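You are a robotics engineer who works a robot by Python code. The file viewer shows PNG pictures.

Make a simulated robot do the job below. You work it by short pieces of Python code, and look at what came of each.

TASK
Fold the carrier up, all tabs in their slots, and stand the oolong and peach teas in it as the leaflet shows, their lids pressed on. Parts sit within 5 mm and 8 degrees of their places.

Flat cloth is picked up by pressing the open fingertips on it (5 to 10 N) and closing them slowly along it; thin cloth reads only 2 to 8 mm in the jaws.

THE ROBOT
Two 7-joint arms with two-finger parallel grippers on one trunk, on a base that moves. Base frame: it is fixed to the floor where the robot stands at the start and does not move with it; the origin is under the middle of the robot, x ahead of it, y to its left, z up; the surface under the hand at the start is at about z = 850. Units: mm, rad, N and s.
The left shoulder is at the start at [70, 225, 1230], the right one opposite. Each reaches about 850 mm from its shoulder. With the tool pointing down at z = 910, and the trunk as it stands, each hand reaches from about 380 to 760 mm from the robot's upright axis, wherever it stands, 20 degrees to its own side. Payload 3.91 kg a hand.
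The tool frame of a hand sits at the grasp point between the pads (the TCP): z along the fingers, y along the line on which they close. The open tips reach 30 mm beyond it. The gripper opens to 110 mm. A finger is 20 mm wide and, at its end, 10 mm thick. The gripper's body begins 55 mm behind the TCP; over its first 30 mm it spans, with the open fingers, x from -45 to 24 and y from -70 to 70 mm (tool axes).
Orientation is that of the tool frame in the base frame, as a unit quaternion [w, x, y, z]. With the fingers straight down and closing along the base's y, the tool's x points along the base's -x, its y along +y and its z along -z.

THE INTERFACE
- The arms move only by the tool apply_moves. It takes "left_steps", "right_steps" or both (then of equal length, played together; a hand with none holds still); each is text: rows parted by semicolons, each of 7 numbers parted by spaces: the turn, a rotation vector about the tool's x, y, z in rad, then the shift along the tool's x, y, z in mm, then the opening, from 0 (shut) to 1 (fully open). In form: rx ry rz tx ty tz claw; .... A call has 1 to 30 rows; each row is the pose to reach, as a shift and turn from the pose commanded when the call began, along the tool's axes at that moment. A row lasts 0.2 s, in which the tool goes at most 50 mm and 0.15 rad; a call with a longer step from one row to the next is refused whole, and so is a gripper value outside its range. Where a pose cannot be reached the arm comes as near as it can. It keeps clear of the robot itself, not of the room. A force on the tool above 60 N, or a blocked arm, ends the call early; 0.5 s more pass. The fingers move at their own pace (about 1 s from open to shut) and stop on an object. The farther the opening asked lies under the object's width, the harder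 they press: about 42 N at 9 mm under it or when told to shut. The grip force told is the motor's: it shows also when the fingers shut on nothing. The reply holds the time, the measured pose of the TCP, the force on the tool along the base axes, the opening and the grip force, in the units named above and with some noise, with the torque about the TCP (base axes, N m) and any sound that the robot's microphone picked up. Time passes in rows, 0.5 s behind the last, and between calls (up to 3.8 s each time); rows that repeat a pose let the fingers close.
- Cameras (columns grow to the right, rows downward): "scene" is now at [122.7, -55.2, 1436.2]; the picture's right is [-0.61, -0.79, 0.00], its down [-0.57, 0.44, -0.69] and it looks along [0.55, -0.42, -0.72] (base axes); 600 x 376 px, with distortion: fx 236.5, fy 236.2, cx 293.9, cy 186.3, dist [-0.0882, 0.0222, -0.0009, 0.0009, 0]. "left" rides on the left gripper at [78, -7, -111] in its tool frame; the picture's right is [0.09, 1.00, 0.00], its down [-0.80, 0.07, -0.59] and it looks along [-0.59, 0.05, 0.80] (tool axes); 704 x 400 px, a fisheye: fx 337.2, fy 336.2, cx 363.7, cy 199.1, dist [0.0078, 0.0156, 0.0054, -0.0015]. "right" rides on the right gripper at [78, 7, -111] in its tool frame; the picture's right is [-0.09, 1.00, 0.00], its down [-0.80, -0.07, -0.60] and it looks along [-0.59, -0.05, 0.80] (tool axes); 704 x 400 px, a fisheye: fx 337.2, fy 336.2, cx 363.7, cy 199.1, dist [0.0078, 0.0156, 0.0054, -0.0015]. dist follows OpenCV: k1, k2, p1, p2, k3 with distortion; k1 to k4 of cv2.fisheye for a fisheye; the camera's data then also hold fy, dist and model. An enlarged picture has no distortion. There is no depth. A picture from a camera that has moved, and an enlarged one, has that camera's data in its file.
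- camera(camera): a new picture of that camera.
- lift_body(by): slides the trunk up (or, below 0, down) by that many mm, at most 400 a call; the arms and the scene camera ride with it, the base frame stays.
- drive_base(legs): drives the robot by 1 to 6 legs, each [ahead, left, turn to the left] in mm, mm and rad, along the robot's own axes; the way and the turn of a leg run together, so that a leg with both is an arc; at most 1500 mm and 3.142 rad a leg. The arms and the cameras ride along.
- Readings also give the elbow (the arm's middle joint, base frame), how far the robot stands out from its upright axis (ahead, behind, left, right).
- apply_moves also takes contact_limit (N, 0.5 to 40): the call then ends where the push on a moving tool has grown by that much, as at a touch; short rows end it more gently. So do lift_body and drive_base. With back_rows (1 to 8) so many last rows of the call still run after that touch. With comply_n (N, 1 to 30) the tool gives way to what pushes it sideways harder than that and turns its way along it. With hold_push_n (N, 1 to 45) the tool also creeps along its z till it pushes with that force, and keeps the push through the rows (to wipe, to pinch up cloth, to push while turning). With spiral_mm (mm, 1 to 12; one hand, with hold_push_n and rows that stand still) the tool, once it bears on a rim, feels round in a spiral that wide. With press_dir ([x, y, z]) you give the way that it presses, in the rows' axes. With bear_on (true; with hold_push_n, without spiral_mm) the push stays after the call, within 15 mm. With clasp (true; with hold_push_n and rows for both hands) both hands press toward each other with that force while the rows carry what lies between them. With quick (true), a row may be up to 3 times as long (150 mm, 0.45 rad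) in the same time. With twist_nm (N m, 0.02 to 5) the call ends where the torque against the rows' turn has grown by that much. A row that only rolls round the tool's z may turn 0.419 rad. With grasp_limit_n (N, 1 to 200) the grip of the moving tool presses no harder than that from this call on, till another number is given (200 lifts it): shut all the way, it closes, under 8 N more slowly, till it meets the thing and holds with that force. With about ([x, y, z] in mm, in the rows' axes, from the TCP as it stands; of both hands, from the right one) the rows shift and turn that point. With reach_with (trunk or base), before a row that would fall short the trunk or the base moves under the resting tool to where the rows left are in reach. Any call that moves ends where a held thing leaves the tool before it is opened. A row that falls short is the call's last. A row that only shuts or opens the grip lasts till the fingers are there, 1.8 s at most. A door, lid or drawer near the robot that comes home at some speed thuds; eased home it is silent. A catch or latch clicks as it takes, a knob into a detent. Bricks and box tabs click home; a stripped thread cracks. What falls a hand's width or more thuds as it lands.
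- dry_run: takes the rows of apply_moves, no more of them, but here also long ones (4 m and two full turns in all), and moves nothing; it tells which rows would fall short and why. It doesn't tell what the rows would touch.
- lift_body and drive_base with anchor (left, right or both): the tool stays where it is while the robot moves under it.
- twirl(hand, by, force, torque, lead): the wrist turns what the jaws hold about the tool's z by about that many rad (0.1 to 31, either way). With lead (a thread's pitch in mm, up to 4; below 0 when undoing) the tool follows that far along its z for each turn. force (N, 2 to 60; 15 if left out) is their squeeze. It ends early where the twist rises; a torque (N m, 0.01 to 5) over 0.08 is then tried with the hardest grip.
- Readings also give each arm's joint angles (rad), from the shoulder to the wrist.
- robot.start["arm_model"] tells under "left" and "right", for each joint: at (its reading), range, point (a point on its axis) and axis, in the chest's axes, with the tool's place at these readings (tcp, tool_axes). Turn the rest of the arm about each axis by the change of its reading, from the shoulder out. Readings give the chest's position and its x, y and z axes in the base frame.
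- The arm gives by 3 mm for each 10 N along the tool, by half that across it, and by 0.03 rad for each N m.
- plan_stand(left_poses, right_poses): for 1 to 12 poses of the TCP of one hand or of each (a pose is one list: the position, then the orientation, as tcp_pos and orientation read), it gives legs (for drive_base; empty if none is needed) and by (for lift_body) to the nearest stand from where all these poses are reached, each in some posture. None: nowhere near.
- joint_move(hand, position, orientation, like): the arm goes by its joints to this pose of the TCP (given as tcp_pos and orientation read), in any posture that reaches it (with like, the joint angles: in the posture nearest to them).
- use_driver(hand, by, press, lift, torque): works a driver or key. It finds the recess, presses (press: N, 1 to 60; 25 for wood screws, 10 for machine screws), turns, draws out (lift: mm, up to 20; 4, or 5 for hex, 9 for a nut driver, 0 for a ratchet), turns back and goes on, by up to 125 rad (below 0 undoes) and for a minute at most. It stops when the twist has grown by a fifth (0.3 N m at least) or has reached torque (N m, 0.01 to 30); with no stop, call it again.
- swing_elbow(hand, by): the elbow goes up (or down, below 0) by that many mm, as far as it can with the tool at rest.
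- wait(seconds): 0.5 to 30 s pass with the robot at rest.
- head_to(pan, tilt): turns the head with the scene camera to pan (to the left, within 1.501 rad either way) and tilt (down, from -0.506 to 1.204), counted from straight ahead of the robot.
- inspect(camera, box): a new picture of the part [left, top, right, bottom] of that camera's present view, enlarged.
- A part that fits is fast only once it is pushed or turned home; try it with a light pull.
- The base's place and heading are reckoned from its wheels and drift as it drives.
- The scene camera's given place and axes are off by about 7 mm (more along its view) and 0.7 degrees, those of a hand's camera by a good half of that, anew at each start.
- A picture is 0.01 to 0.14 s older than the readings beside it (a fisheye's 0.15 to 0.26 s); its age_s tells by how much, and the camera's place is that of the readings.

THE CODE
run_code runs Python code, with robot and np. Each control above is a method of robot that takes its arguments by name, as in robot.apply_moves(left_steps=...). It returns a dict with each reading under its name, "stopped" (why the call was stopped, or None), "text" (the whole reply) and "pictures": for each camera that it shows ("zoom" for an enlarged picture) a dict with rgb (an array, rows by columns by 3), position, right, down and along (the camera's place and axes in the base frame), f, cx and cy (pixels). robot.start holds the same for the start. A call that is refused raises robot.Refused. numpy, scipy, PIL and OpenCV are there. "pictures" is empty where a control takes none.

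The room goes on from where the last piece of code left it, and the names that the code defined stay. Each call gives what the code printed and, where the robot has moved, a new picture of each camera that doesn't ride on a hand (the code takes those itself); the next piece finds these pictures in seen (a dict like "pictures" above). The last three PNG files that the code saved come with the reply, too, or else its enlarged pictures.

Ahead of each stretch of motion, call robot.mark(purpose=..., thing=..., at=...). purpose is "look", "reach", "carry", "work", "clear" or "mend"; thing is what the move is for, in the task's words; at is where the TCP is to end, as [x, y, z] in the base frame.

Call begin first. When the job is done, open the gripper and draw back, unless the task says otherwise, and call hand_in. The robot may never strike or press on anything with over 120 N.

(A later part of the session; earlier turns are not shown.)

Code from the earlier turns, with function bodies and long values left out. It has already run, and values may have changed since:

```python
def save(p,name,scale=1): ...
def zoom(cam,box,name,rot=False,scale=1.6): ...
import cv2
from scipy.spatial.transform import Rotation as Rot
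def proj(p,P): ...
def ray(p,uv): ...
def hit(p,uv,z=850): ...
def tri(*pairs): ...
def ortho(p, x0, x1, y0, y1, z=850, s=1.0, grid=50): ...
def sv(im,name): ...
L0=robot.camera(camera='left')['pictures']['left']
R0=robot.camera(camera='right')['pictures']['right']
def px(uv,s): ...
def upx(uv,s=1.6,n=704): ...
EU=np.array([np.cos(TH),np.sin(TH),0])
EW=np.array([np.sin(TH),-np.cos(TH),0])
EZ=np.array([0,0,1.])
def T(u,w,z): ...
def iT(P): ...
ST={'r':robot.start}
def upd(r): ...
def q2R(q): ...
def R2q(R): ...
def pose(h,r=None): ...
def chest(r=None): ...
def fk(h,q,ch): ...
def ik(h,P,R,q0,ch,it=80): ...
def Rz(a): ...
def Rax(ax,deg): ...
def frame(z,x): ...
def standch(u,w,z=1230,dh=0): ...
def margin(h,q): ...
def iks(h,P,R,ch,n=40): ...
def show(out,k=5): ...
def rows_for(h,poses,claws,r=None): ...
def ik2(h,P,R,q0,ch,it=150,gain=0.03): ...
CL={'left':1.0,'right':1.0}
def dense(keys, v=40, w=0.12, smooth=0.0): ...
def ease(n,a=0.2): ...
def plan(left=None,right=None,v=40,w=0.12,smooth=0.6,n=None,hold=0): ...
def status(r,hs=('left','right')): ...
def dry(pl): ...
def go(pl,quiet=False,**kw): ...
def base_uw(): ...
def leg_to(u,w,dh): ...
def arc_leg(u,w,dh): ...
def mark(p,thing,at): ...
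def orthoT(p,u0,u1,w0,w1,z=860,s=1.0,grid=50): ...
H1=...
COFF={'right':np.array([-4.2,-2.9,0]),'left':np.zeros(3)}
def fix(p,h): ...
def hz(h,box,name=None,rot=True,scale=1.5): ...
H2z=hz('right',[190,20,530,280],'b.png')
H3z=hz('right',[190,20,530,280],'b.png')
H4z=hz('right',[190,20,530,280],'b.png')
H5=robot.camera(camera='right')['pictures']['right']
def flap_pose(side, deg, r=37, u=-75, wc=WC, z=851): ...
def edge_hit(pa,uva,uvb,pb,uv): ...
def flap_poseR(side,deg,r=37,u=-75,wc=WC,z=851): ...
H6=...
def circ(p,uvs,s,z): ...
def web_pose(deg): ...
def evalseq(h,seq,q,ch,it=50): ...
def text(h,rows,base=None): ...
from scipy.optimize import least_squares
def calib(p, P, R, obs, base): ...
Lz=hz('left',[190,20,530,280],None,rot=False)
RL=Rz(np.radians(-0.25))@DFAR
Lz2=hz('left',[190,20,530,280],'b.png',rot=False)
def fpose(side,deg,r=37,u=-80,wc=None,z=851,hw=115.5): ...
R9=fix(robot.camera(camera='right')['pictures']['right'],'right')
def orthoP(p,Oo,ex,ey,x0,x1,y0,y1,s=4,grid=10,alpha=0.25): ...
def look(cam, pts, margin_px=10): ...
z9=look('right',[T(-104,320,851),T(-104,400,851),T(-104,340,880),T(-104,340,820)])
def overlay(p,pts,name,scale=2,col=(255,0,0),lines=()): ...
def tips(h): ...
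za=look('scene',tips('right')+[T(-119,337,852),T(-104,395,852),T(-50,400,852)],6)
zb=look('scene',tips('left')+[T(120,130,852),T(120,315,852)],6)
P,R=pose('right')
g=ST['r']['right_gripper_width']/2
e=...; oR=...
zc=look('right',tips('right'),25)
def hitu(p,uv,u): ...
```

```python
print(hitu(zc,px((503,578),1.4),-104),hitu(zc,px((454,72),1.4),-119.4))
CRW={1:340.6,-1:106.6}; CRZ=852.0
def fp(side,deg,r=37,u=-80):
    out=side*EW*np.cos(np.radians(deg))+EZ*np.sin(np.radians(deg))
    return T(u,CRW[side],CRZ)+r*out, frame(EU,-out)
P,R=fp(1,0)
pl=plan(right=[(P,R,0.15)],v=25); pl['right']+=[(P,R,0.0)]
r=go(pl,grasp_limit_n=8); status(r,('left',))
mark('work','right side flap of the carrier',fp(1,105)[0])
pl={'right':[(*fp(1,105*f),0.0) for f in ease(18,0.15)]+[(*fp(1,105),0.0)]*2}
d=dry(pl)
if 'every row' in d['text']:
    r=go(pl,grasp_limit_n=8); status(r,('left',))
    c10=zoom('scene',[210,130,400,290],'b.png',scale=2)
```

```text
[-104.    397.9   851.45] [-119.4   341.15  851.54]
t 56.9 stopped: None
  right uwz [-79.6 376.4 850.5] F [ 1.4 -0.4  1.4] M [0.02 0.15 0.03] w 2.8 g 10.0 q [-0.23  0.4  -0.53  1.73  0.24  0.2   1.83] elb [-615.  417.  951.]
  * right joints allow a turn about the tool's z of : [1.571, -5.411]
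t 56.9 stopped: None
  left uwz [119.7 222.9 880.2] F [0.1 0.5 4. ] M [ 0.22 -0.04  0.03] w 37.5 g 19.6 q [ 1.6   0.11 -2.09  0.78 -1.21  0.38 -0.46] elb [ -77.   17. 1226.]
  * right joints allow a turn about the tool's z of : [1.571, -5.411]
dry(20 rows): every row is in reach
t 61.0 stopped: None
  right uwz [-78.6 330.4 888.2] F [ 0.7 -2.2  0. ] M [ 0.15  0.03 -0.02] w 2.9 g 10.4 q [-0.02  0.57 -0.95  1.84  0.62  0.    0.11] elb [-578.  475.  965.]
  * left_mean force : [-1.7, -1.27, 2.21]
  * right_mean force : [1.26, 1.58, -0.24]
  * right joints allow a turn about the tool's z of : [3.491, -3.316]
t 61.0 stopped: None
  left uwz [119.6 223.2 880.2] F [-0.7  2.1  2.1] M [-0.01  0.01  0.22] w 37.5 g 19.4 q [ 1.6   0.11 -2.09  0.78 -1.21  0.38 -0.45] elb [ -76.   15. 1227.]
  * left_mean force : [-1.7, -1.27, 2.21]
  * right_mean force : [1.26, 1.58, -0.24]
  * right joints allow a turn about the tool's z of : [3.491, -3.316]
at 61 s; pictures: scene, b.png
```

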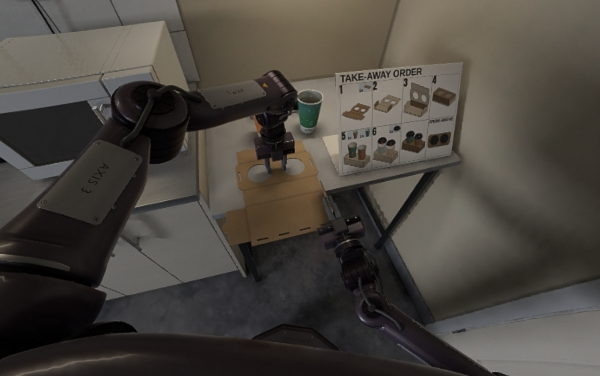

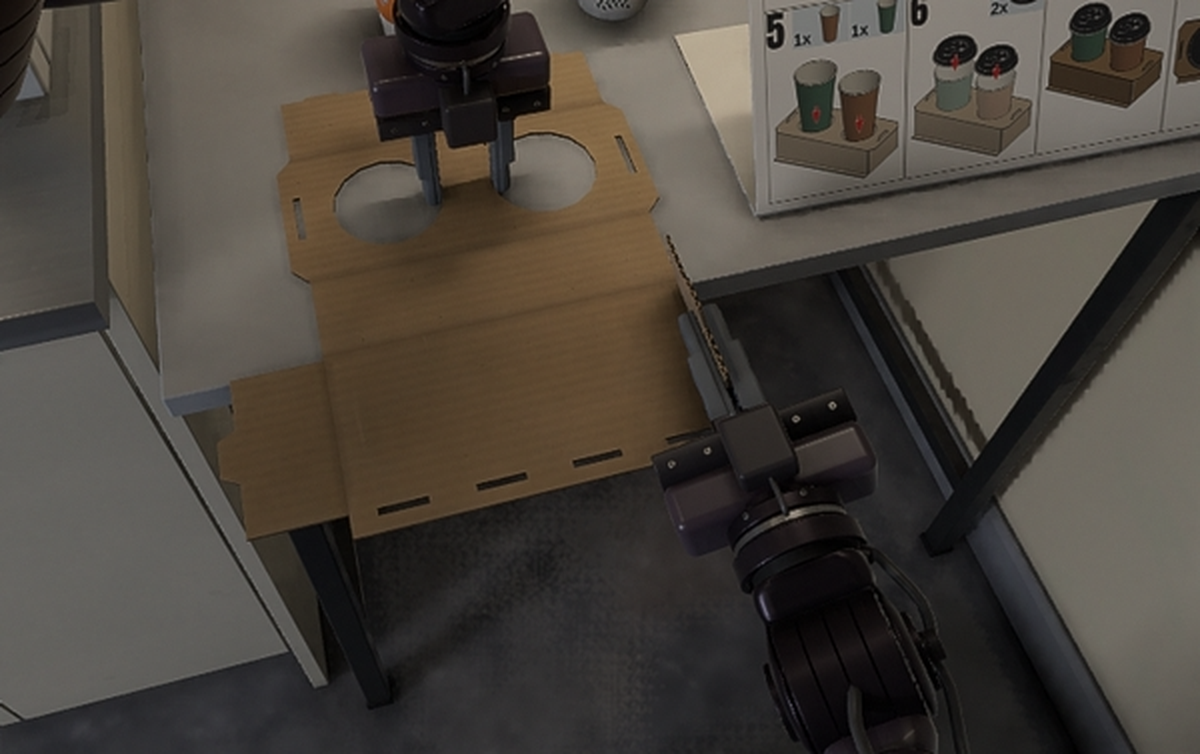

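```python
def flapview(side,name,h='right',u=-104):
    c=CRW[side]
    z=look(h,[T(u,c-35,850),T(u,c+35,850),T(u,c-35,915),T(u,c+35,915)],10)
    sv(orthoP(z,T(u,0,0),EW,EZ,c-50,c+50,835,925,10),name); return z
f0=flapview(1,'a.png')
P,R=fp(1,105)
r=go({'right':[(P,R,0.4)]*2})
f1=flapview(1,'b.png')
overlay(f1,tips('right'),'c.png',1.4);
```

```text
t 62.1 stopped: None
  right uwz [-80.3 332.7 886.5] F [-0.1  0.1 -0.2] M [ 0.02 -0.01 -0.04] w 44.0 g 0.0 q [-0.03  0.58 -0.95  1.85  0.62  0.    0.11] elb [-580.  476.  969.]
  * right joints allow a turn about the tool's z of : [3.491, -3.316]
at 62 s; pictures: scene, a.png, b.png, c.png
```

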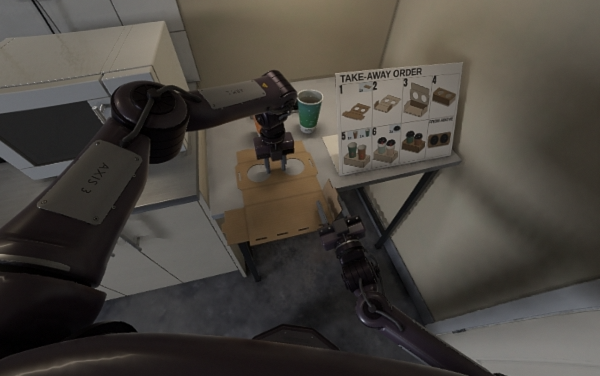

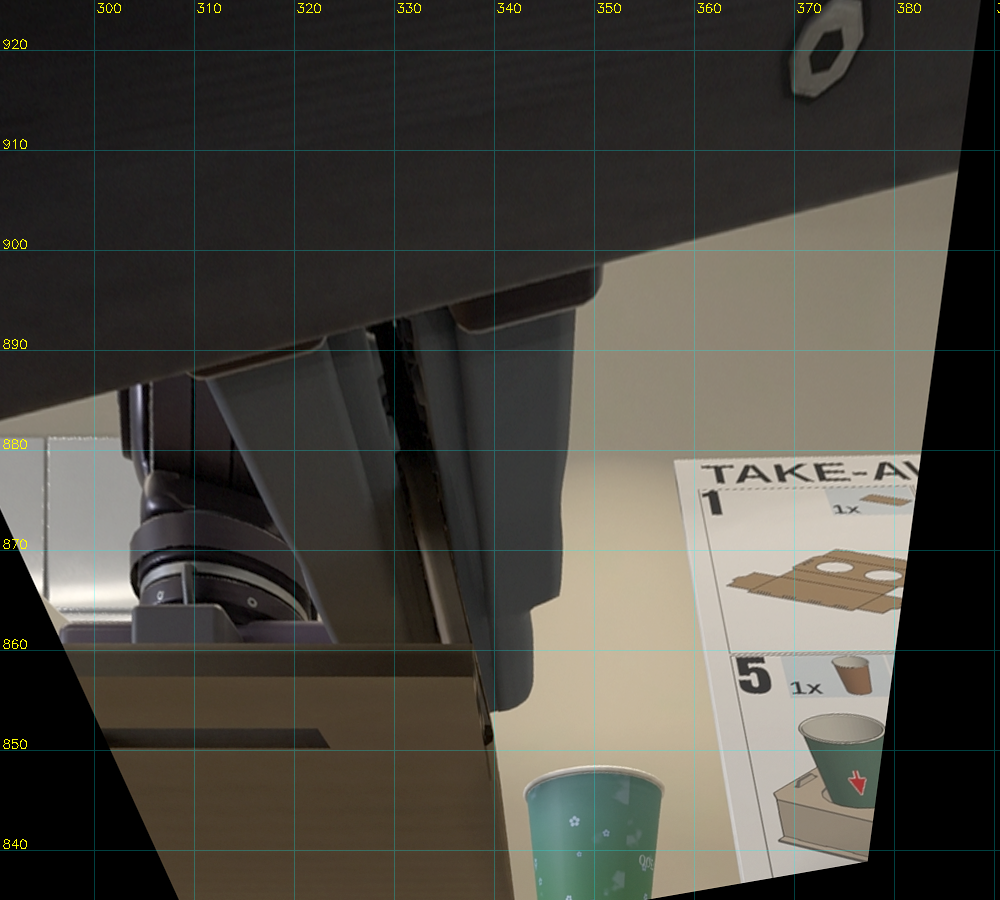

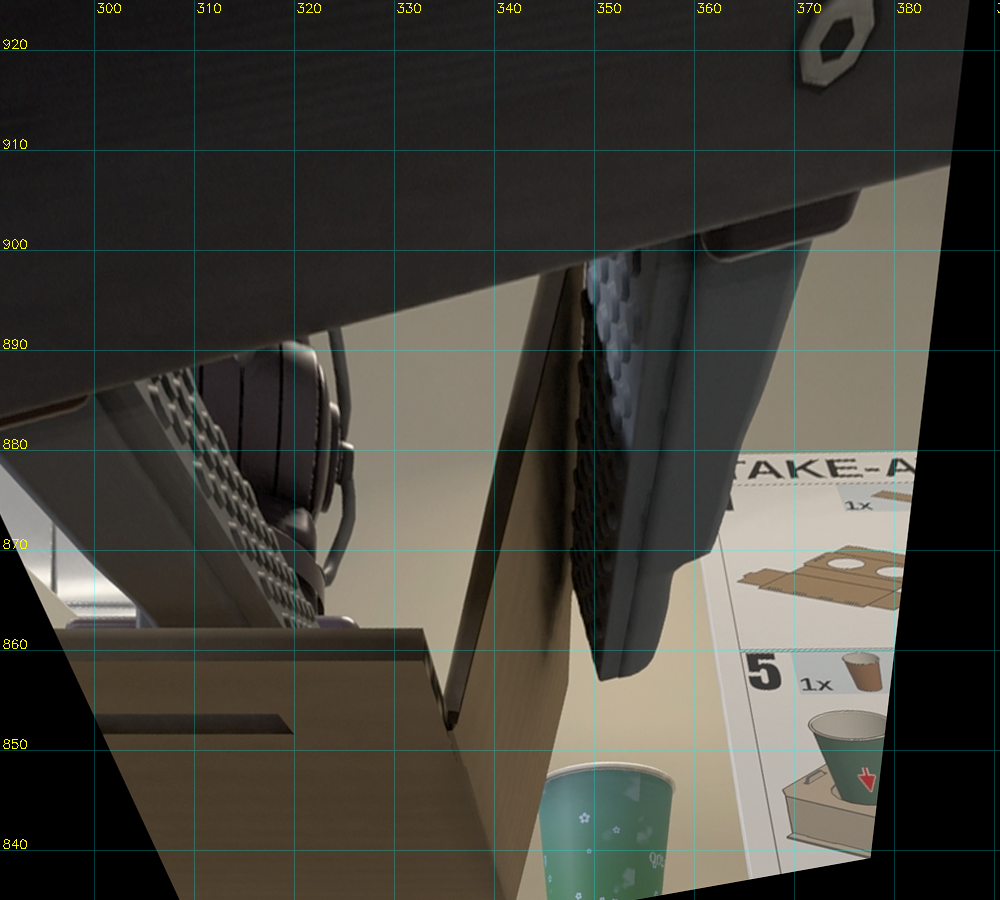

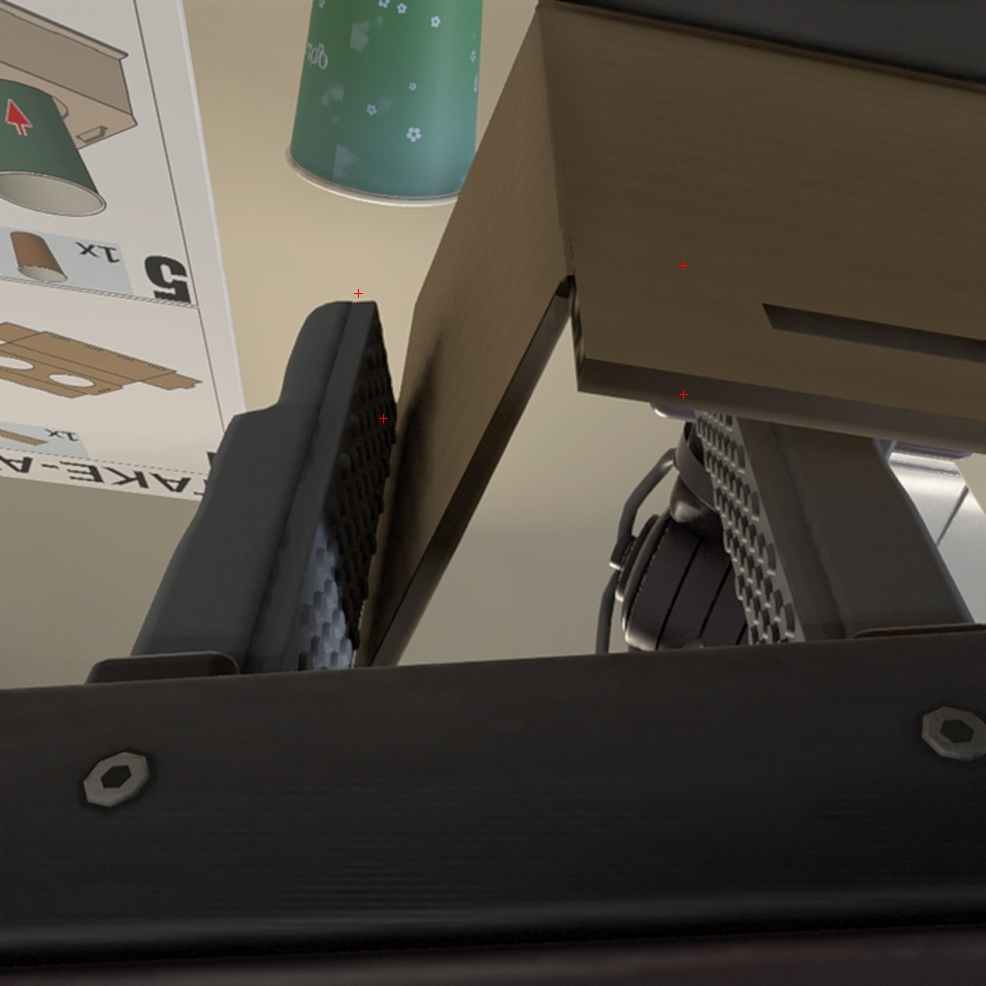

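```python
for i in range(4):
    r=robot.camera(camera='right'); p=r['pictures']['right']; print(list(r.keys()),iT(p['position']),np.array(p['along']).round(4).tolist(),np.array(p['right']).round(4).tolist())
print(r['text'])
P,R=pose('right'); print(R.T@(p['position']-P), (R.T@p['along']).round(4).tolist(),(R.T@p['right']).round(4).tolist())
for nm,pp,(P_,R_) in (('start',R0,pose('right',robot.start)),):
    print(R_.T@(pp['position']-P_), (R_.T@pp['along']).round(4).tolist(),(R_.T@pp['right']).round(4).tolist())
print(np.degrees(Rot.from_matrix(R@fp(1,105)[1].T).as_rotvec())@np.stack([EU,EW,EZ],1), iT(fp(1,105)[0]))
```

```text
['stopped', 'text', 'taken', 'pictures'] [-191.79  344.76  810.7 ] [0.809, -0.0792, 0.5825] [0.2196, 0.9599, -0.1745]
['stopped', 'text', 'taken', 'pictures'] [-191.79  344.76  810.7 ] [0.809, -0.0792, 0.5825] [0.2196, 0.9599, -0.1745]
['stopped', 'text', 'taken', 'pictures'] [-191.79  344.76  810.7 ] [0.809, -0.0792, 0.5825] [0.2196, 0.9599, -0.1745]
['stopped', 'text', 'taken', 'pictures'] [-191.79  344.76  810.7 ] [0.809, -0.0792, 0.5825] [0.2196, 0.9599, -0.1745]
taken
[  76.68    8.01 -111.25] [-0.5915, -0.0529, 0.8046] [-0.0903, 0.996, -0.0009]
[  78.51    7.28 -112.13] [-0.5941, -0.0537, 0.8026] [-0.0901, 0.9959, -0.0001]
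[-0.23 -0.15 -0.16] [-80.   331.02 887.74]
at 62 s; pictures: none, as the robot has not moved
```

```python
MOUNT={}
for h,s in (('right',1),('left',-1)):
    al=np.array([-0.5923,-0.0532*s,0.8040]); al/=np.linalg.norm(al); rt=np.array([-0.0895*s,0.996,0]); rt-=al*(rt@al); rt/=np.linalg.norm(rt)
    MOUNT[h]=(np.array([78,7.0*s,-111.]),np.stack([rt,np.cross(al,rt),al],1))
def cam2pose(h,p):
    Rc=np.stack([p['right'],p['down'],p['along']],1); U_,_,V_=np.linalg.svd(Rc); Rc=U_@V_
    R=Rc@MOUNT[h][1].T; return np.array(p['position'])-R@MOUNT[h][0],R
def rpose(h,r=None):
    r=r or ST['r']; return np.array(r[h+'_tcp_pos'],float),q2R(r[h+'_orientation'])
TRUE={}; SAMP={'left':[],'right':[]}
def upd(r):
    if 'left_tcp_pos' in r:
        ST['r']=r
        for h in ('left','right'):
            p=robot.camera(camera=h)['pictures'][h]; TRUE[h]=cam2pose(h,p); P,R=rpose(h,r)
            SAMP[h].append(np.r_[TRUE[h][1].T@(P-TRUE[h][0]),Rot.from_matrix(TRUE[h][1].T@R).as_rotvec()*1000])
    return r
def pose(h,r=None): return TRUE[h]
upd(ST['r']); print(SAMP)
for h in TRUE: print(h,iT(TRUE[h][0]))
P,R=pose('right'); g=22.0
f1=look('right',tips('right'),30); overlay(f1,tips('right'),'c.png',1.4)
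zl=look('left',tips('left'),30); overlay(zl,tips('left'),'b.png',1.4);
```

```text
{'left': [array([-2.18,  0.29, -2.55,  0.77, -0.73,  0.05])], 'right': [array([ 1.21, -1.05,  0.18,  0.87, -0.91, -0.73])]}
left [121.03 220.39 878.95]
right [-80.47 331.33 887.39]
at 62 s; pictures: c.png, b.png
```

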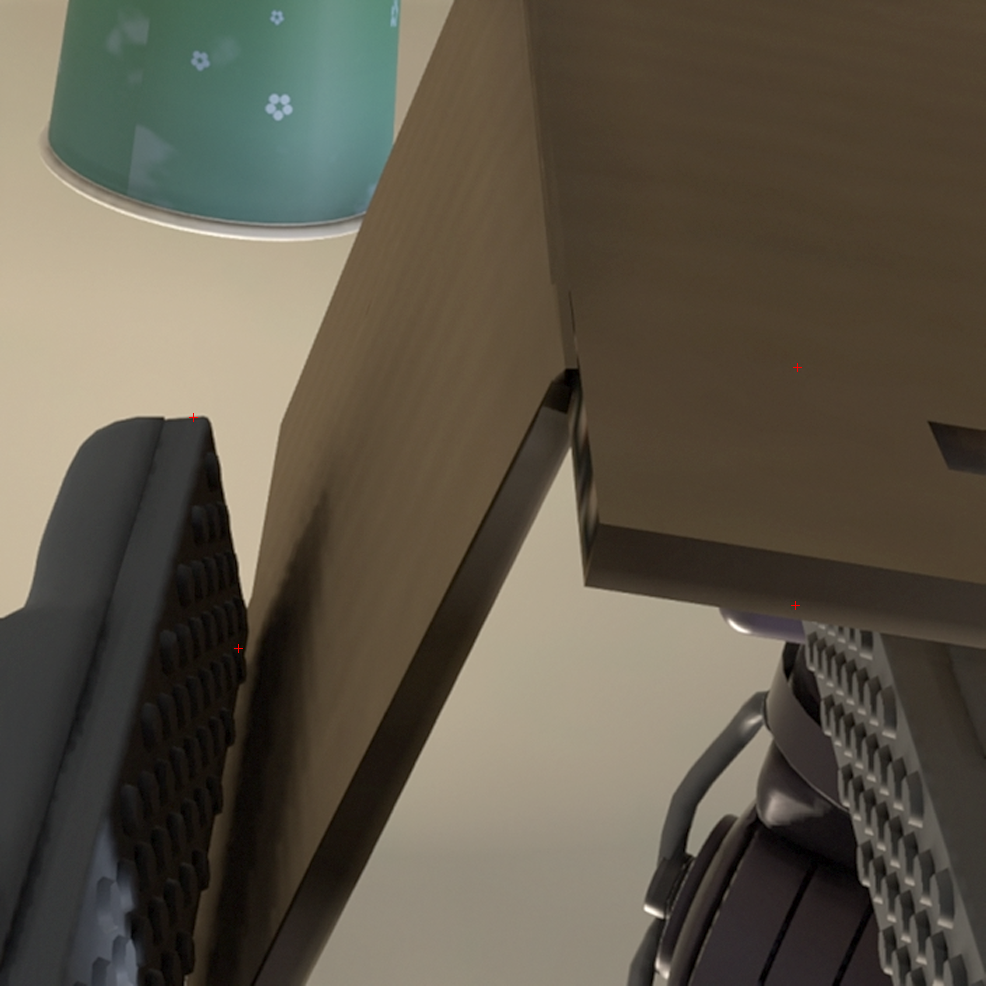

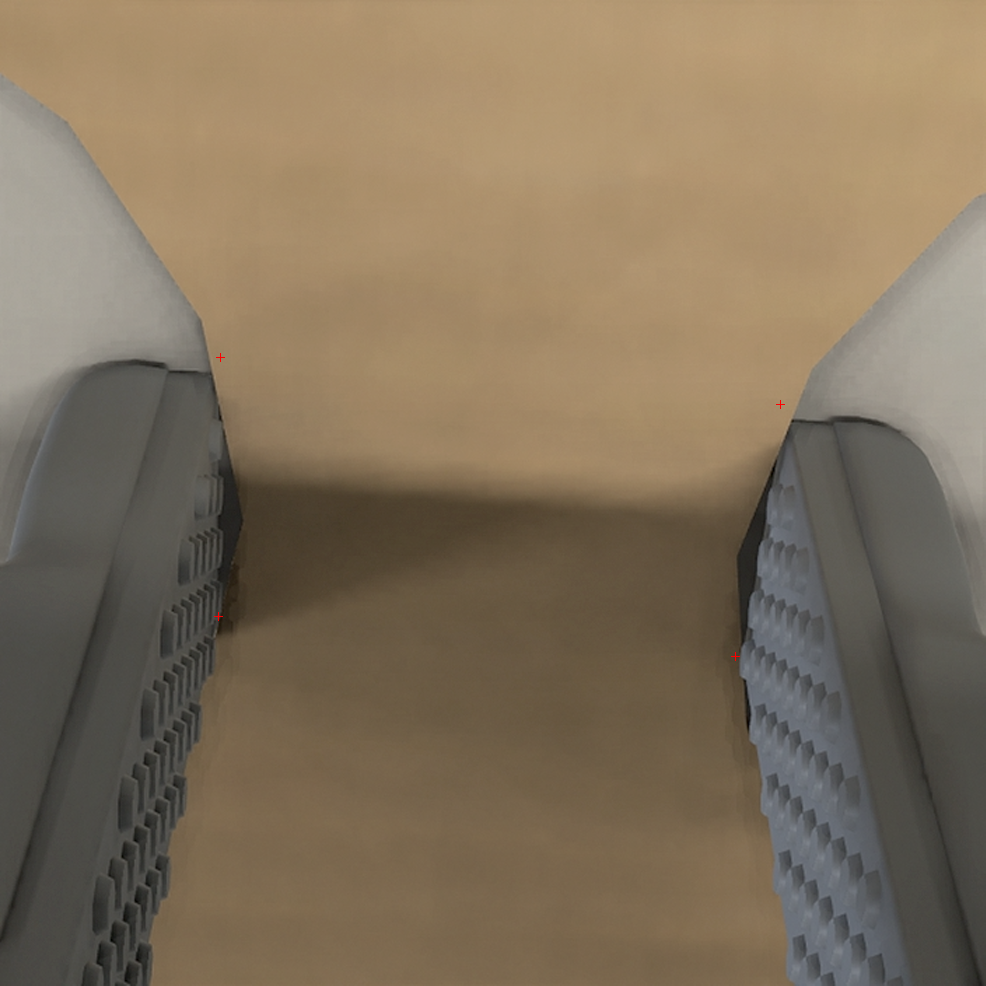

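```python
print(ST['r']['text']); print(iT(rpose('left')[0]))
r=upd(robot.wait(seconds=0.5)); print(r['text'])
for h in TRUE: print(h,iT(TRUE[h][0]),iT(rpose(h)[0]),SAMP[h][-1])
```

```text
t: 62.1
left_tcp_pos: [385.0, -225.5, 881.5]
left_orientation: [0.0, 0.993, -0.118, 0.0]
left_wrist_force: [-0.3, 1.4, 2.4]
left_ft_torque: [-0.05, 0.09, -0.11]
left_gripper_width: 37.5
left_grasp_force: 19.1
left_joint angles: [1.6, 0.108, -2.093, 0.777, -1.208, 0.38, -0.468]
left_elbow: [240.2, 18.3, 1226.6]
right_tcp_pos: [166.0, -290.6, 886.5]
right_orientation: [0.685, -0.014, 0.708, -0.172]
right_wrist_force: [-0.1, -0.1, -0.2]
right_ft_torque: [0.02, 0.01, -0.04]
right_gripper_width: 44.0
right_grasp_force: 0.0
right_joint angles: [-0.026, 0.578, -0.953, 1.848, 0.621, 0.0, 0.106]
right_elbow: [-353.0, -320.0, 969.3]
right joints allow a turn about the tool's z of: [3.491, -3.316]
trunk travel left (down, up): [-724.0, 216.0]
robot x, y, heading: [-202.2, 32.5, -0.606]
stands out: [726.0, 265.0, 320.0, 453.0]
chest position: [-198.5, 28.5, 1228.2]
chest axes: [[0.8212, -0.5706, -0.0036], [0.5706, 0.8212, 0.0005], [0.0027, -0.0025, 1.0]]
head pan, tilt: [0.119, 0.92]
[118.84 220.65 881.5 ]
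t: 62.6
left_tcp_pos: [385.0, -225.5, 881.5]
left_orientation: [0.0, 0.993, -0.118, 0.0]
left_wrist_force: [-1.1, 1.2, 1.8]
left_mean force: [-0.64, 1.02, 2.6]
left_ft_torque: [-0.03, 0.09, -0.13]
left_gripper_width: 37.5
left_grasp_force: 20.2
left_joint angles: [1.599, 0.108, -2.093, 0.777, -1.208, 0.38, -0.466]
left_elbow: [240.2, 18.3, 1226.6]
right_tcp_pos: [166.1, -290.5, 886.6]
right_orientation: [0.685, -0.014, 0.708, -0.172]
right_wrist_force: [-0.5, -1.1, 0.1]
right_mean force: [-0.44, -0.75, -0.26]
right_ft_torque: [0.0, -0.01, -0.01]
right_gripper_width: 44.0
right_grasp_force: 0.1
right_joint angles: [-0.024, 0.578, -0.953, 1.848, 0.621, 0.0, 0.106]
right_elbow: [-353.0, -320.0, 969.3]
trunk travel left (down, up): [-724.0, 216.0]
robot x, y, heading: [-202.2, 32.5, -0.606]
stands out: [726.0, 265.0, 320.0, 453.0]
chest position: [-198.4, 28.6, 1228.2]
chest axes: [[0.8213, -0.5705, -0.0036], [0.5706, 0.8213, 0.0005], [0.0027, -0.0024, 1.0]]
head pan, tilt: [0.119, 0.92]
left [121.04 220.43 878.94] [118.84 220.65 881.5 ] [-2.19  0.25 -2.56  0.87 -0.81  0.37]
right [-80.42 331.16 887.53] [-80.22 332.54 886.6 ] [ 1.25 -1.08  0.2   1.14 -0.52 -0.63]
at 63 s; pictures: scene
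```

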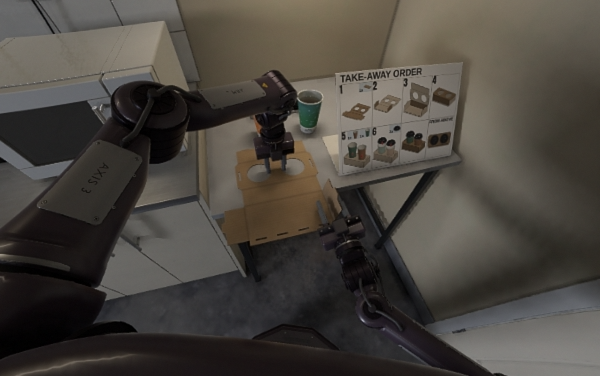

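```python
def unfix(p,h,off):
    P,R=cam2pose(h,p); return P-R@off,R
print('Lz2',iT(unfix(Lz2,'left',COFF['left'])[0]),'reading 119.6 223.4 880.3')
print('Lz',iT(unfix(Lz,'left',COFF['left'])[0]),'reading 121.1 222.4 915.4, aim 122 223 915')
print('L0',iT(cam2pose('left',L0)[0]),iT(rpose('left',robot.start)[0]))
print('R0',iT(cam2pose('right',R0)[0]),iT(rpose('right',robot.start)[0]))
print('H1',iT(cam2pose('right',H1)[0]),'reading 502.5 644.7 945.0 aim 503 646 945')
o=np.array([-4.2,-2.9,0])
print('H2',iT(unfix(H2z,'right',o)[0]),'reading 519.6 661 903.9 aim 519 661 903')
print('H3',iT(unfix(H3z,'right',o)[0]),'reading 516.9 662.4 879.6 aim 517 661 touch')
print('H4',iT(unfix(H4z,'right',o)[0]),'reading 519.7 661.6 879.8 aim 520 663 touch')
print('H5',iT(cam2pose('right',H5)[0]),'reading 509.7 646.4 929 aim 510 645 930')
print('H6',iT(cam2pose('right',H6)[0]),'reading 438.4 399.4 1188.1 aim 440 400 1188')
print('R9',iT(unfix(R9,'right',np.array([-9.19,-3.01,9.62]))[0]),'reading -160.2 375.5 852.6 aim -160 374.5 851')
print('f0',iT(unfix(f0,'right',COFF['right'])[0]),'reading -78.6 330.4 888.2 aim -80 331 887.7')
```

```text
Lz2 [121.04 222.1  881.8 ] reading 119.6 223.4 880.3
Lz [122.53 222.01 916.32] reading 121.1 222.4 915.4, aim 122 223 915
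L0 [  64.17   27.18 1111.87] [  65.02   26.66 1110.5 ]
R0 [ 110.12  402.8  1081.91] [ 110.42  402.95 1080.6 ]
H1 [500.64 644.75 945.35] reading 502.5 644.7 945.0 aim 503 646 945
H2 [519.49 660.45 905.61] reading 519.6 661 903.9 aim 519 661 903
H3 [517.1  661.29 881.99] reading 516.9 662.4 879.6 aim 517 661 touch
H4 [518.2  661.54 880.55] reading 519.7 661.6 879.8 aim 520 663 touch
H5 [509.29 647.25 930.14] reading 509.7 646.4 929 aim 510 645 930
H6 [ 439.7   398.94 1188.69] reading 438.4 399.4 1188.1 aim 440 400 1188
R9 [-160.93  375.01  852.01] reading -160.2 375.5 852.6 aim -160 374.5 851
f0 [-79.67 330.4  887.55] reading -78.6 330.4 888.2 aim -80 331 887.7
at 63 s; pictures: none, as the robot has not moved
```

```python
def calib2(h,items):
    # items: (picture, offset already added, [(X_tool, uv)])
    def f(o):
        out=[]
        for p,off,obs in items:
            P,R=unfix(p,h,off); q=dict(p); q['position']=P+R@(MOUNT[h][0]+o)
            out+=[(proj(q,P+R@np.array(X))-uv)/p['f']*150 for X,uv in obs]
        return np.concatenate(out)
    s=least_squares(f,np.zeros(3)); return s.x,np.round(s.fun,2)
oR,e=calib2('right',[(zc,COFF['right'],[((10,-30.05,30),px((141,434),1.4)),((10,30.05,30),px((850,377),1.4)),((-10,30.05,30),px((839,583),1.4))]),
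  (H2z,np.array([-4.2,-2.9,0]),[((10,33.1,30),upx((300,556),1.5)),((10,-33.1,30),upx((701,524),1.5)),((-10,-33.1,30),upx((681,436),1.5))]),
  (f1,COFF['right'],[((10,-22,30),px((208,418),1.4))])]); print(oR,e)
oL,e=calib2('left',[(Lz,COFF['left'],[((10,-33.05,30),px((342,504),1.5)),((10,33.05,30),px((730,536),1.5)),((-10,33.05,30),px((709,628),1.5))]),
  (zl,COFF['left'],[((10,-18.9,30),px((212,372),1.4)),((10,18.9,30),px((792,421),1.4))])]); print(oL,e)
COFF['right']=oR; COFF['left']=oL
# pose estimate: tracked command blended with readings
EST={}
def blend(a,b,k):
    return a[0]*(1-k)+b[0]*k, a[1]@Rot.from_rotvec(k*Rot.from_matrix(a[1].T@b[1]).as_rotvec()).as_matrix()
def meas(h): return blend(rpose(h),TRUE[h],0.35)
EST['right']=blend(meas('right'),fp(1,105),0.4); EST['left']=(T(119.6,222.5,879.5),RL)
def pose(h,r=None): return EST[h]
def fix(p,h):
    # place the hand camera on the estimated tool pose
    P,R=EST[h]; Rc=R@MOUNT[h][1]; p=dict(p); p['position']=P+R@(MOUNT[h][0]+COFF[h]); p['right'],p['down'],p['along']=Rc.T; return p
def go(pl,quiet=False,k=0.35,**kw):
    N=len(next(iter(pl.values()))); n=int(np.ceil(N/30)); cuts=np.linspace(0,N,n+1).astype(int)
    for a,b in zip(cuts[:-1],cuts[1:]):
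        r=upd(robot.apply_moves(**{h+'_steps':text(h,rows[a:b]) for h,rows in pl.items()},**kw))
        for h,rows in pl.items():
            CL[h]=rows[b-1][2]; m=meas(h); aim=(rows[b-1][0],rows[b-1][1])
            off=np.linalg.norm(m[0]-aim[0])
            EST[h]=m if (r['stopped'] or off>6 or 'hold_push_n' in kw or 'comply_n' in kw) else blend(aim,m,k)
        if r['stopped']: break
    if not quiet: status(r,tuple(pl)); print('  est',{h:iT(EST[h][0]).round(1) for h in pl})
    return r
def resync():
    for h in ('left','right'): EST[h]=meas(h)
f1=flapview(1,'b.png')
c11=zoom('scene',[210,130,400,290],'/tmp/x.png',scale=2)
sv(np.stack([c10['rgb'].mean(2),c11['rgb'].mean(2),c11['rgb'].mean(2)],-1).clip(0,127).astype(np.uint8).repeat(2,0).repeat(2,1)*2,'a.png')
```

```text
[-7.35 -3.19  9.46] [ 0.25 -0.2  -0.34 -0.33 -0.21 -0.49  0.03 -0.49 -0.12 -0.23  0.63  2.09
 -0.21 -0.2 ]
[-5.1   1.87  6.41] [-0.13 -0.36  0.29 -0.29 -0.2   0.85  0.64  0.02 -0.62 -0.15]
at 63 s; pictures: b.png, x.png, a.png
```

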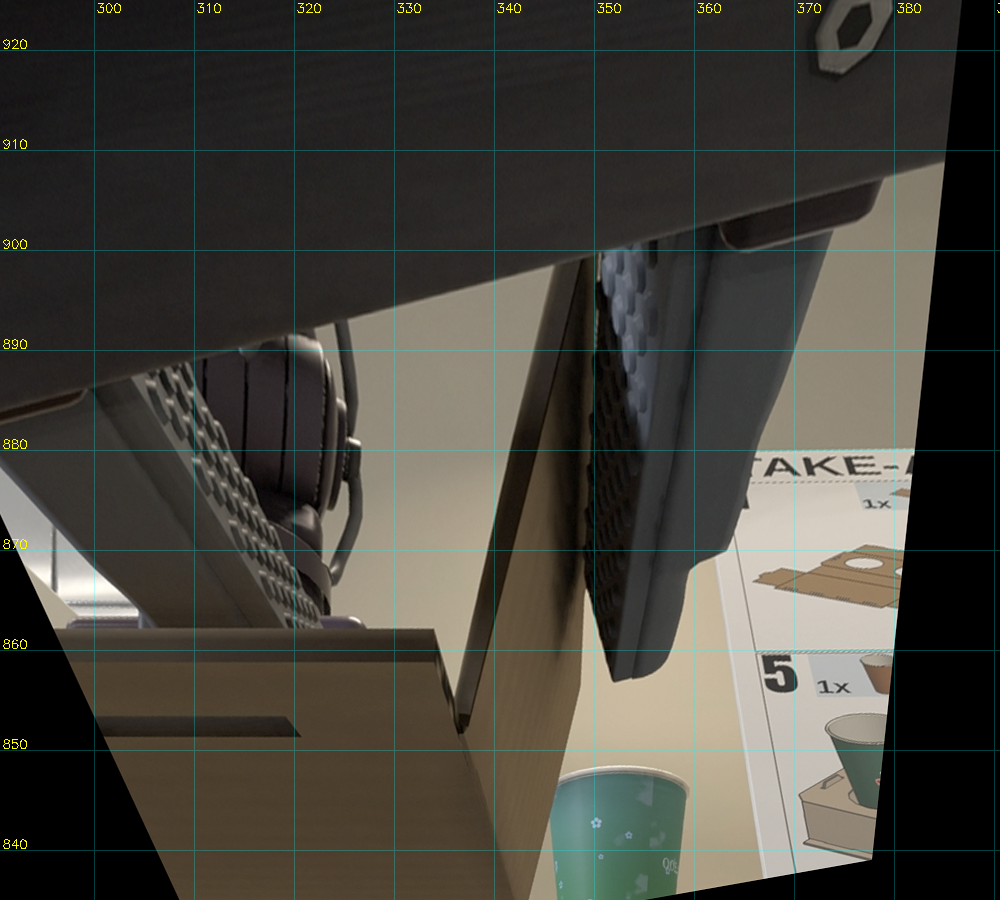

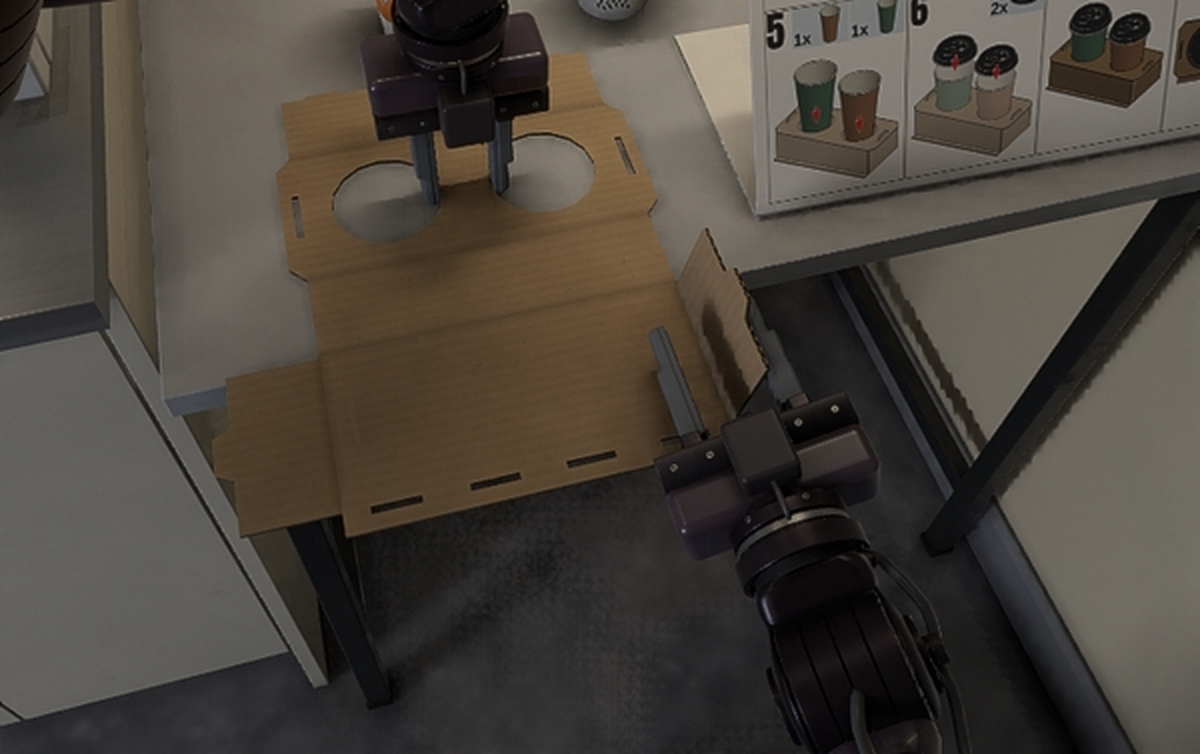

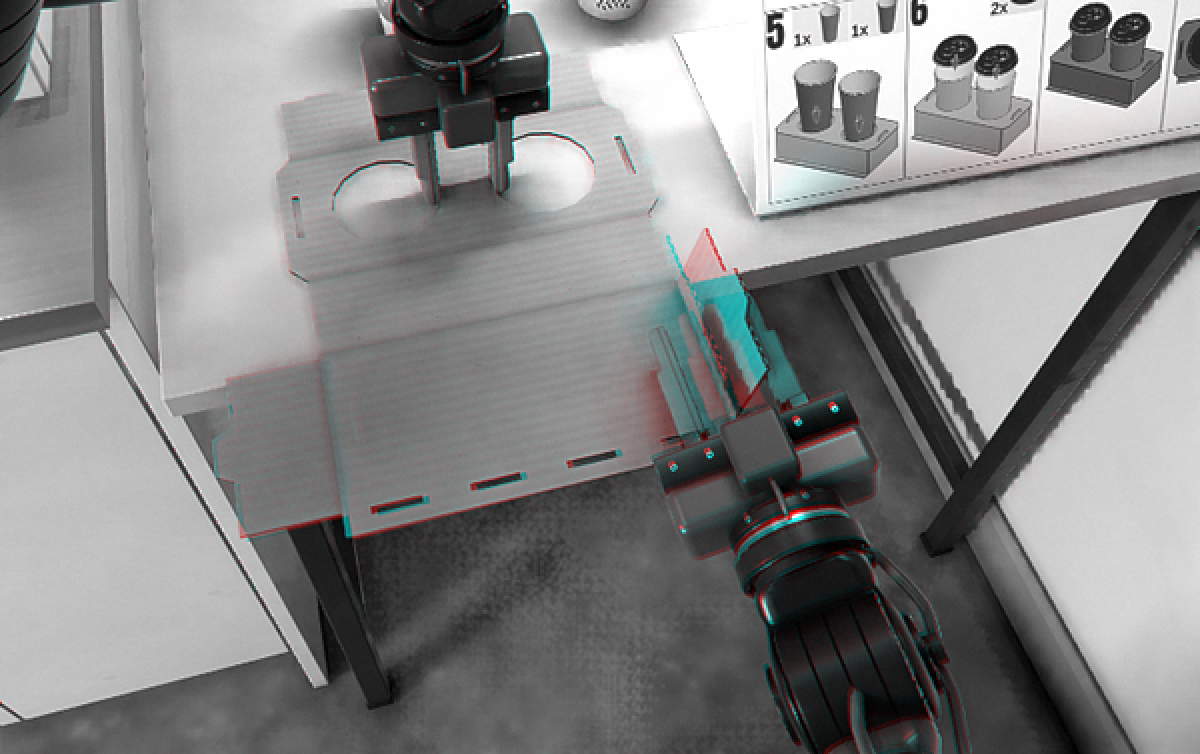

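```python
CRW[1]=336.9; CRZ=852.3
mark('work','right side flap of the carrier',fp(1,95)[0])
rows=[(*fp(1,105),0.2),(*fp(1,105),0.0),(*fp(1,105),0.0)]+[(*fp(1,d),0.0) for d in (109,114,117.5,119,119)]
r=go({'right':rows},grasp_limit_n=8)
f2=flapview(1,'a.png')
rows=[(*fp(1,d),c) for d,c in ((116,0.1),(110,0.25),(103,0.35),(97,0.35),(95,0.35))]
r=go({'right':rows})
f3=flapview(1,'b.png')
```

```text
t 67.6 stopped: None
  right uwz [-79.7 319.1 884.6] F [ 2.6  0.1 -0.1] M [ 0.13  0.11 -0.3 ] w 2.8 g 10.2 q [ 0.    0.56 -1.01  1.83  0.67 -0.01 -0.14] elb [-574.  475.  966.]
  * right joints allow a turn about the tool's z of : [3.665, -3.142]
  est {'right': array([-79.7, 319.1, 884.6])}
t 68.9 stopped: None
  right uwz [-80.6 333.6 889.3] F [-0.1 -0.2 -0.4] M [0.02 0.01 0.03] w 38.9 g 0.1 q [-0.06  0.57 -0.9   1.86  0.57  0.01  0.27] elb [-587.  470.  967.]
  * right joints allow a turn about the tool's z of : [3.142, -3.491]
  est {'right': array([-80.6, 333.6, 889.3])}
at 69 s; pictures: scene, a.png, b.png
```

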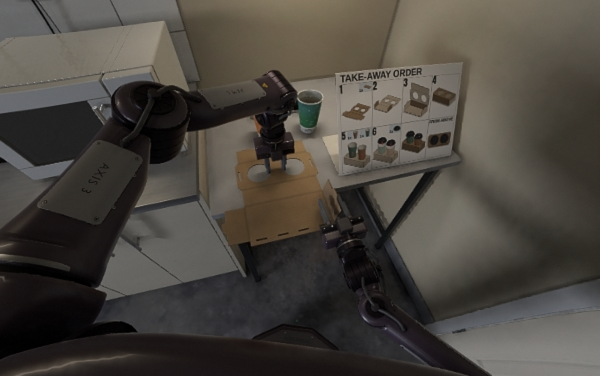

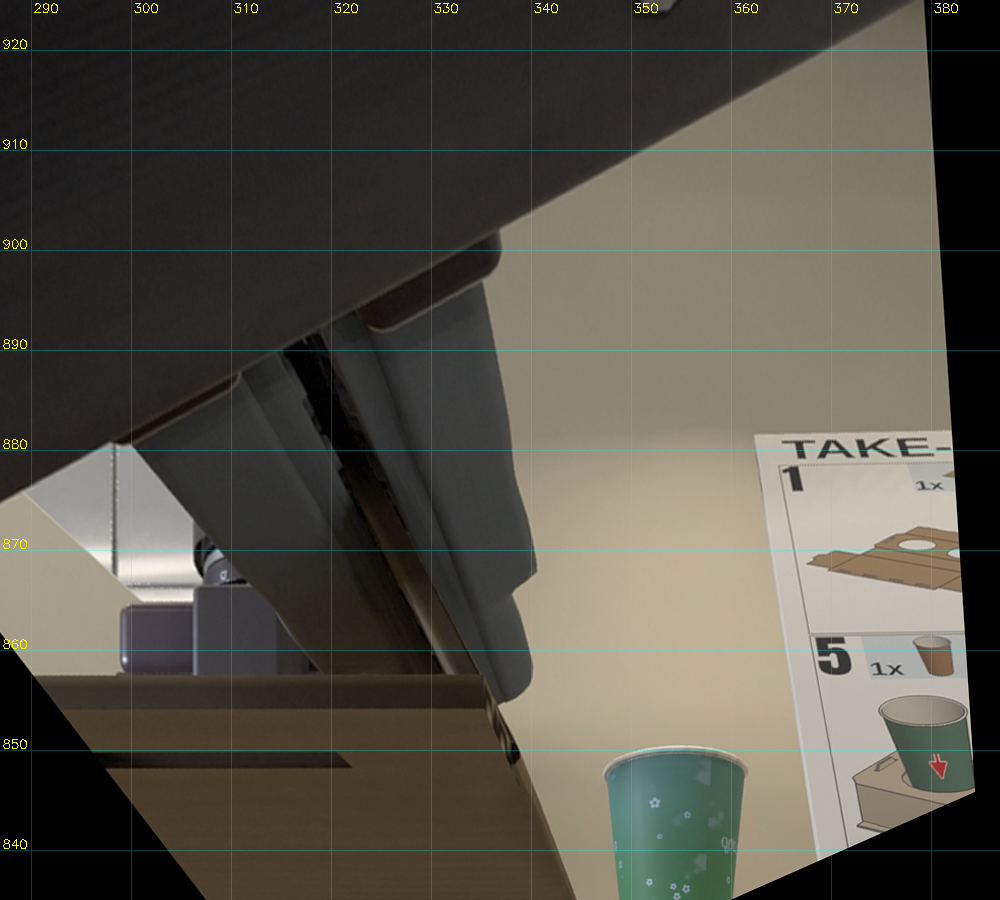

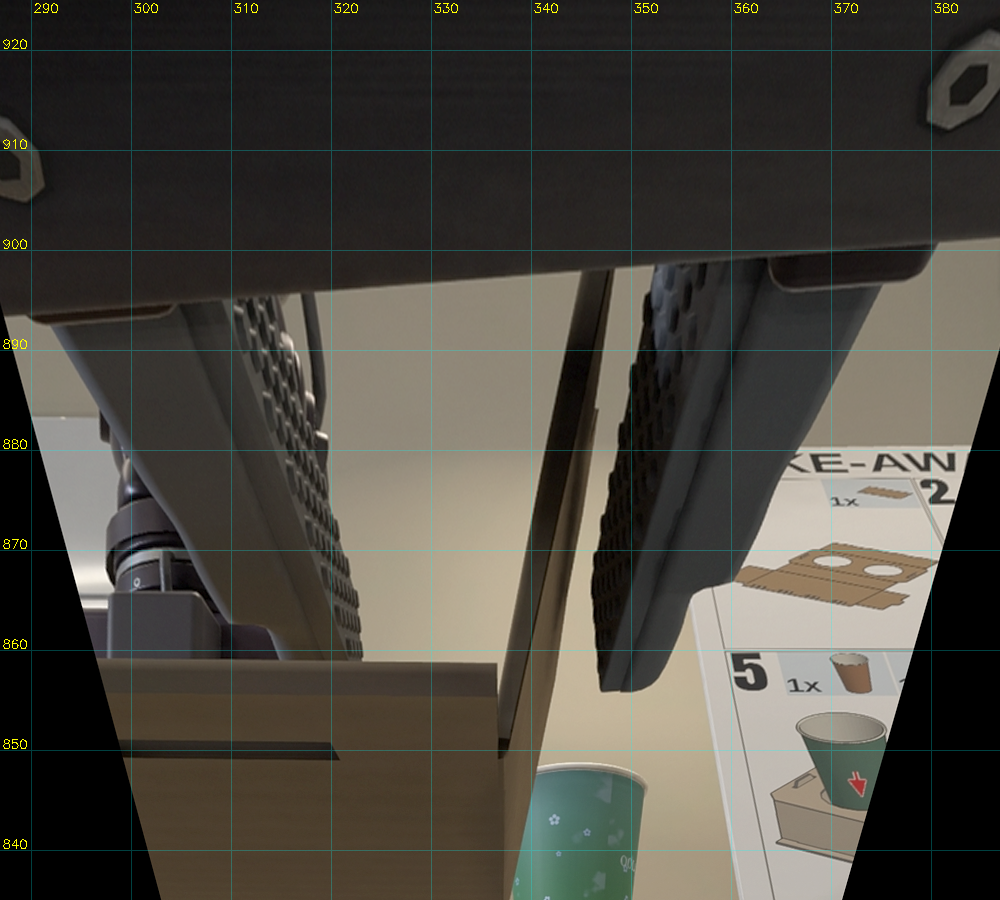

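```python
CRZ=851.3
def overbend(side,start,to,r=39,back=93):
    n=max(3,int(np.ceil((to-start)/6.5*1.15)))
    rows=[(*fp(side,start,r),0.1),(*fp(side,start,r),0.0)]+[(*fp(side,start+(to-start)*f,r),0.0) for f in ease(n,0.15)]+[(*fp(side,to,r),0.0)]
    r1=go({'right':rows},grasp_limit_n=8)
    return r1
def release(side,frm,back=93,r=39):
    n=int(np.ceil((frm-back)/7.5))
    rows=[(*fp(side,frm+(back-frm)*(i+1)/n,r),min(0.33,0.1+0.1*i)) for i in range(n)]
    return go({'right':rows})
overbend(1,95,131); f4=flapview(1,'a.png')
release(1,131); f5=flapview(1,'b.png')
```

```text
t 73.4 stopped: None
  right uwz [-80.1 311.4 881. ] F [ 2.3  0.2 -0.4] M [ 0.12  0.   -0.35] w 2.6 g 19.2 q [ 0.02  0.55 -1.05  1.82  0.71 -0.01 -0.35] elb [-566.  470.  964.]
  * right joints allow a turn about the tool's z of : [3.84, -2.967]
  est {'right': array([-80.1, 311.4, 881. ])}
t 75.1 stopped: None
  right uwz [-80.4 335.  890.5] F [0.  0.  0.3] M [ 0.03 -0.01  0.  ] w 36.6 g 0.1 q [-0.06  0.57 -0.9   1.86  0.57  0.01  0.31] elb [-587.  474.  967.]
  * right joints allow a turn about the tool's z of : [3.142, -3.665]
  est {'right': array([-80.4, 335. , 890.5])}
at 75 s; pictures: scene, a.png, b.png
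```

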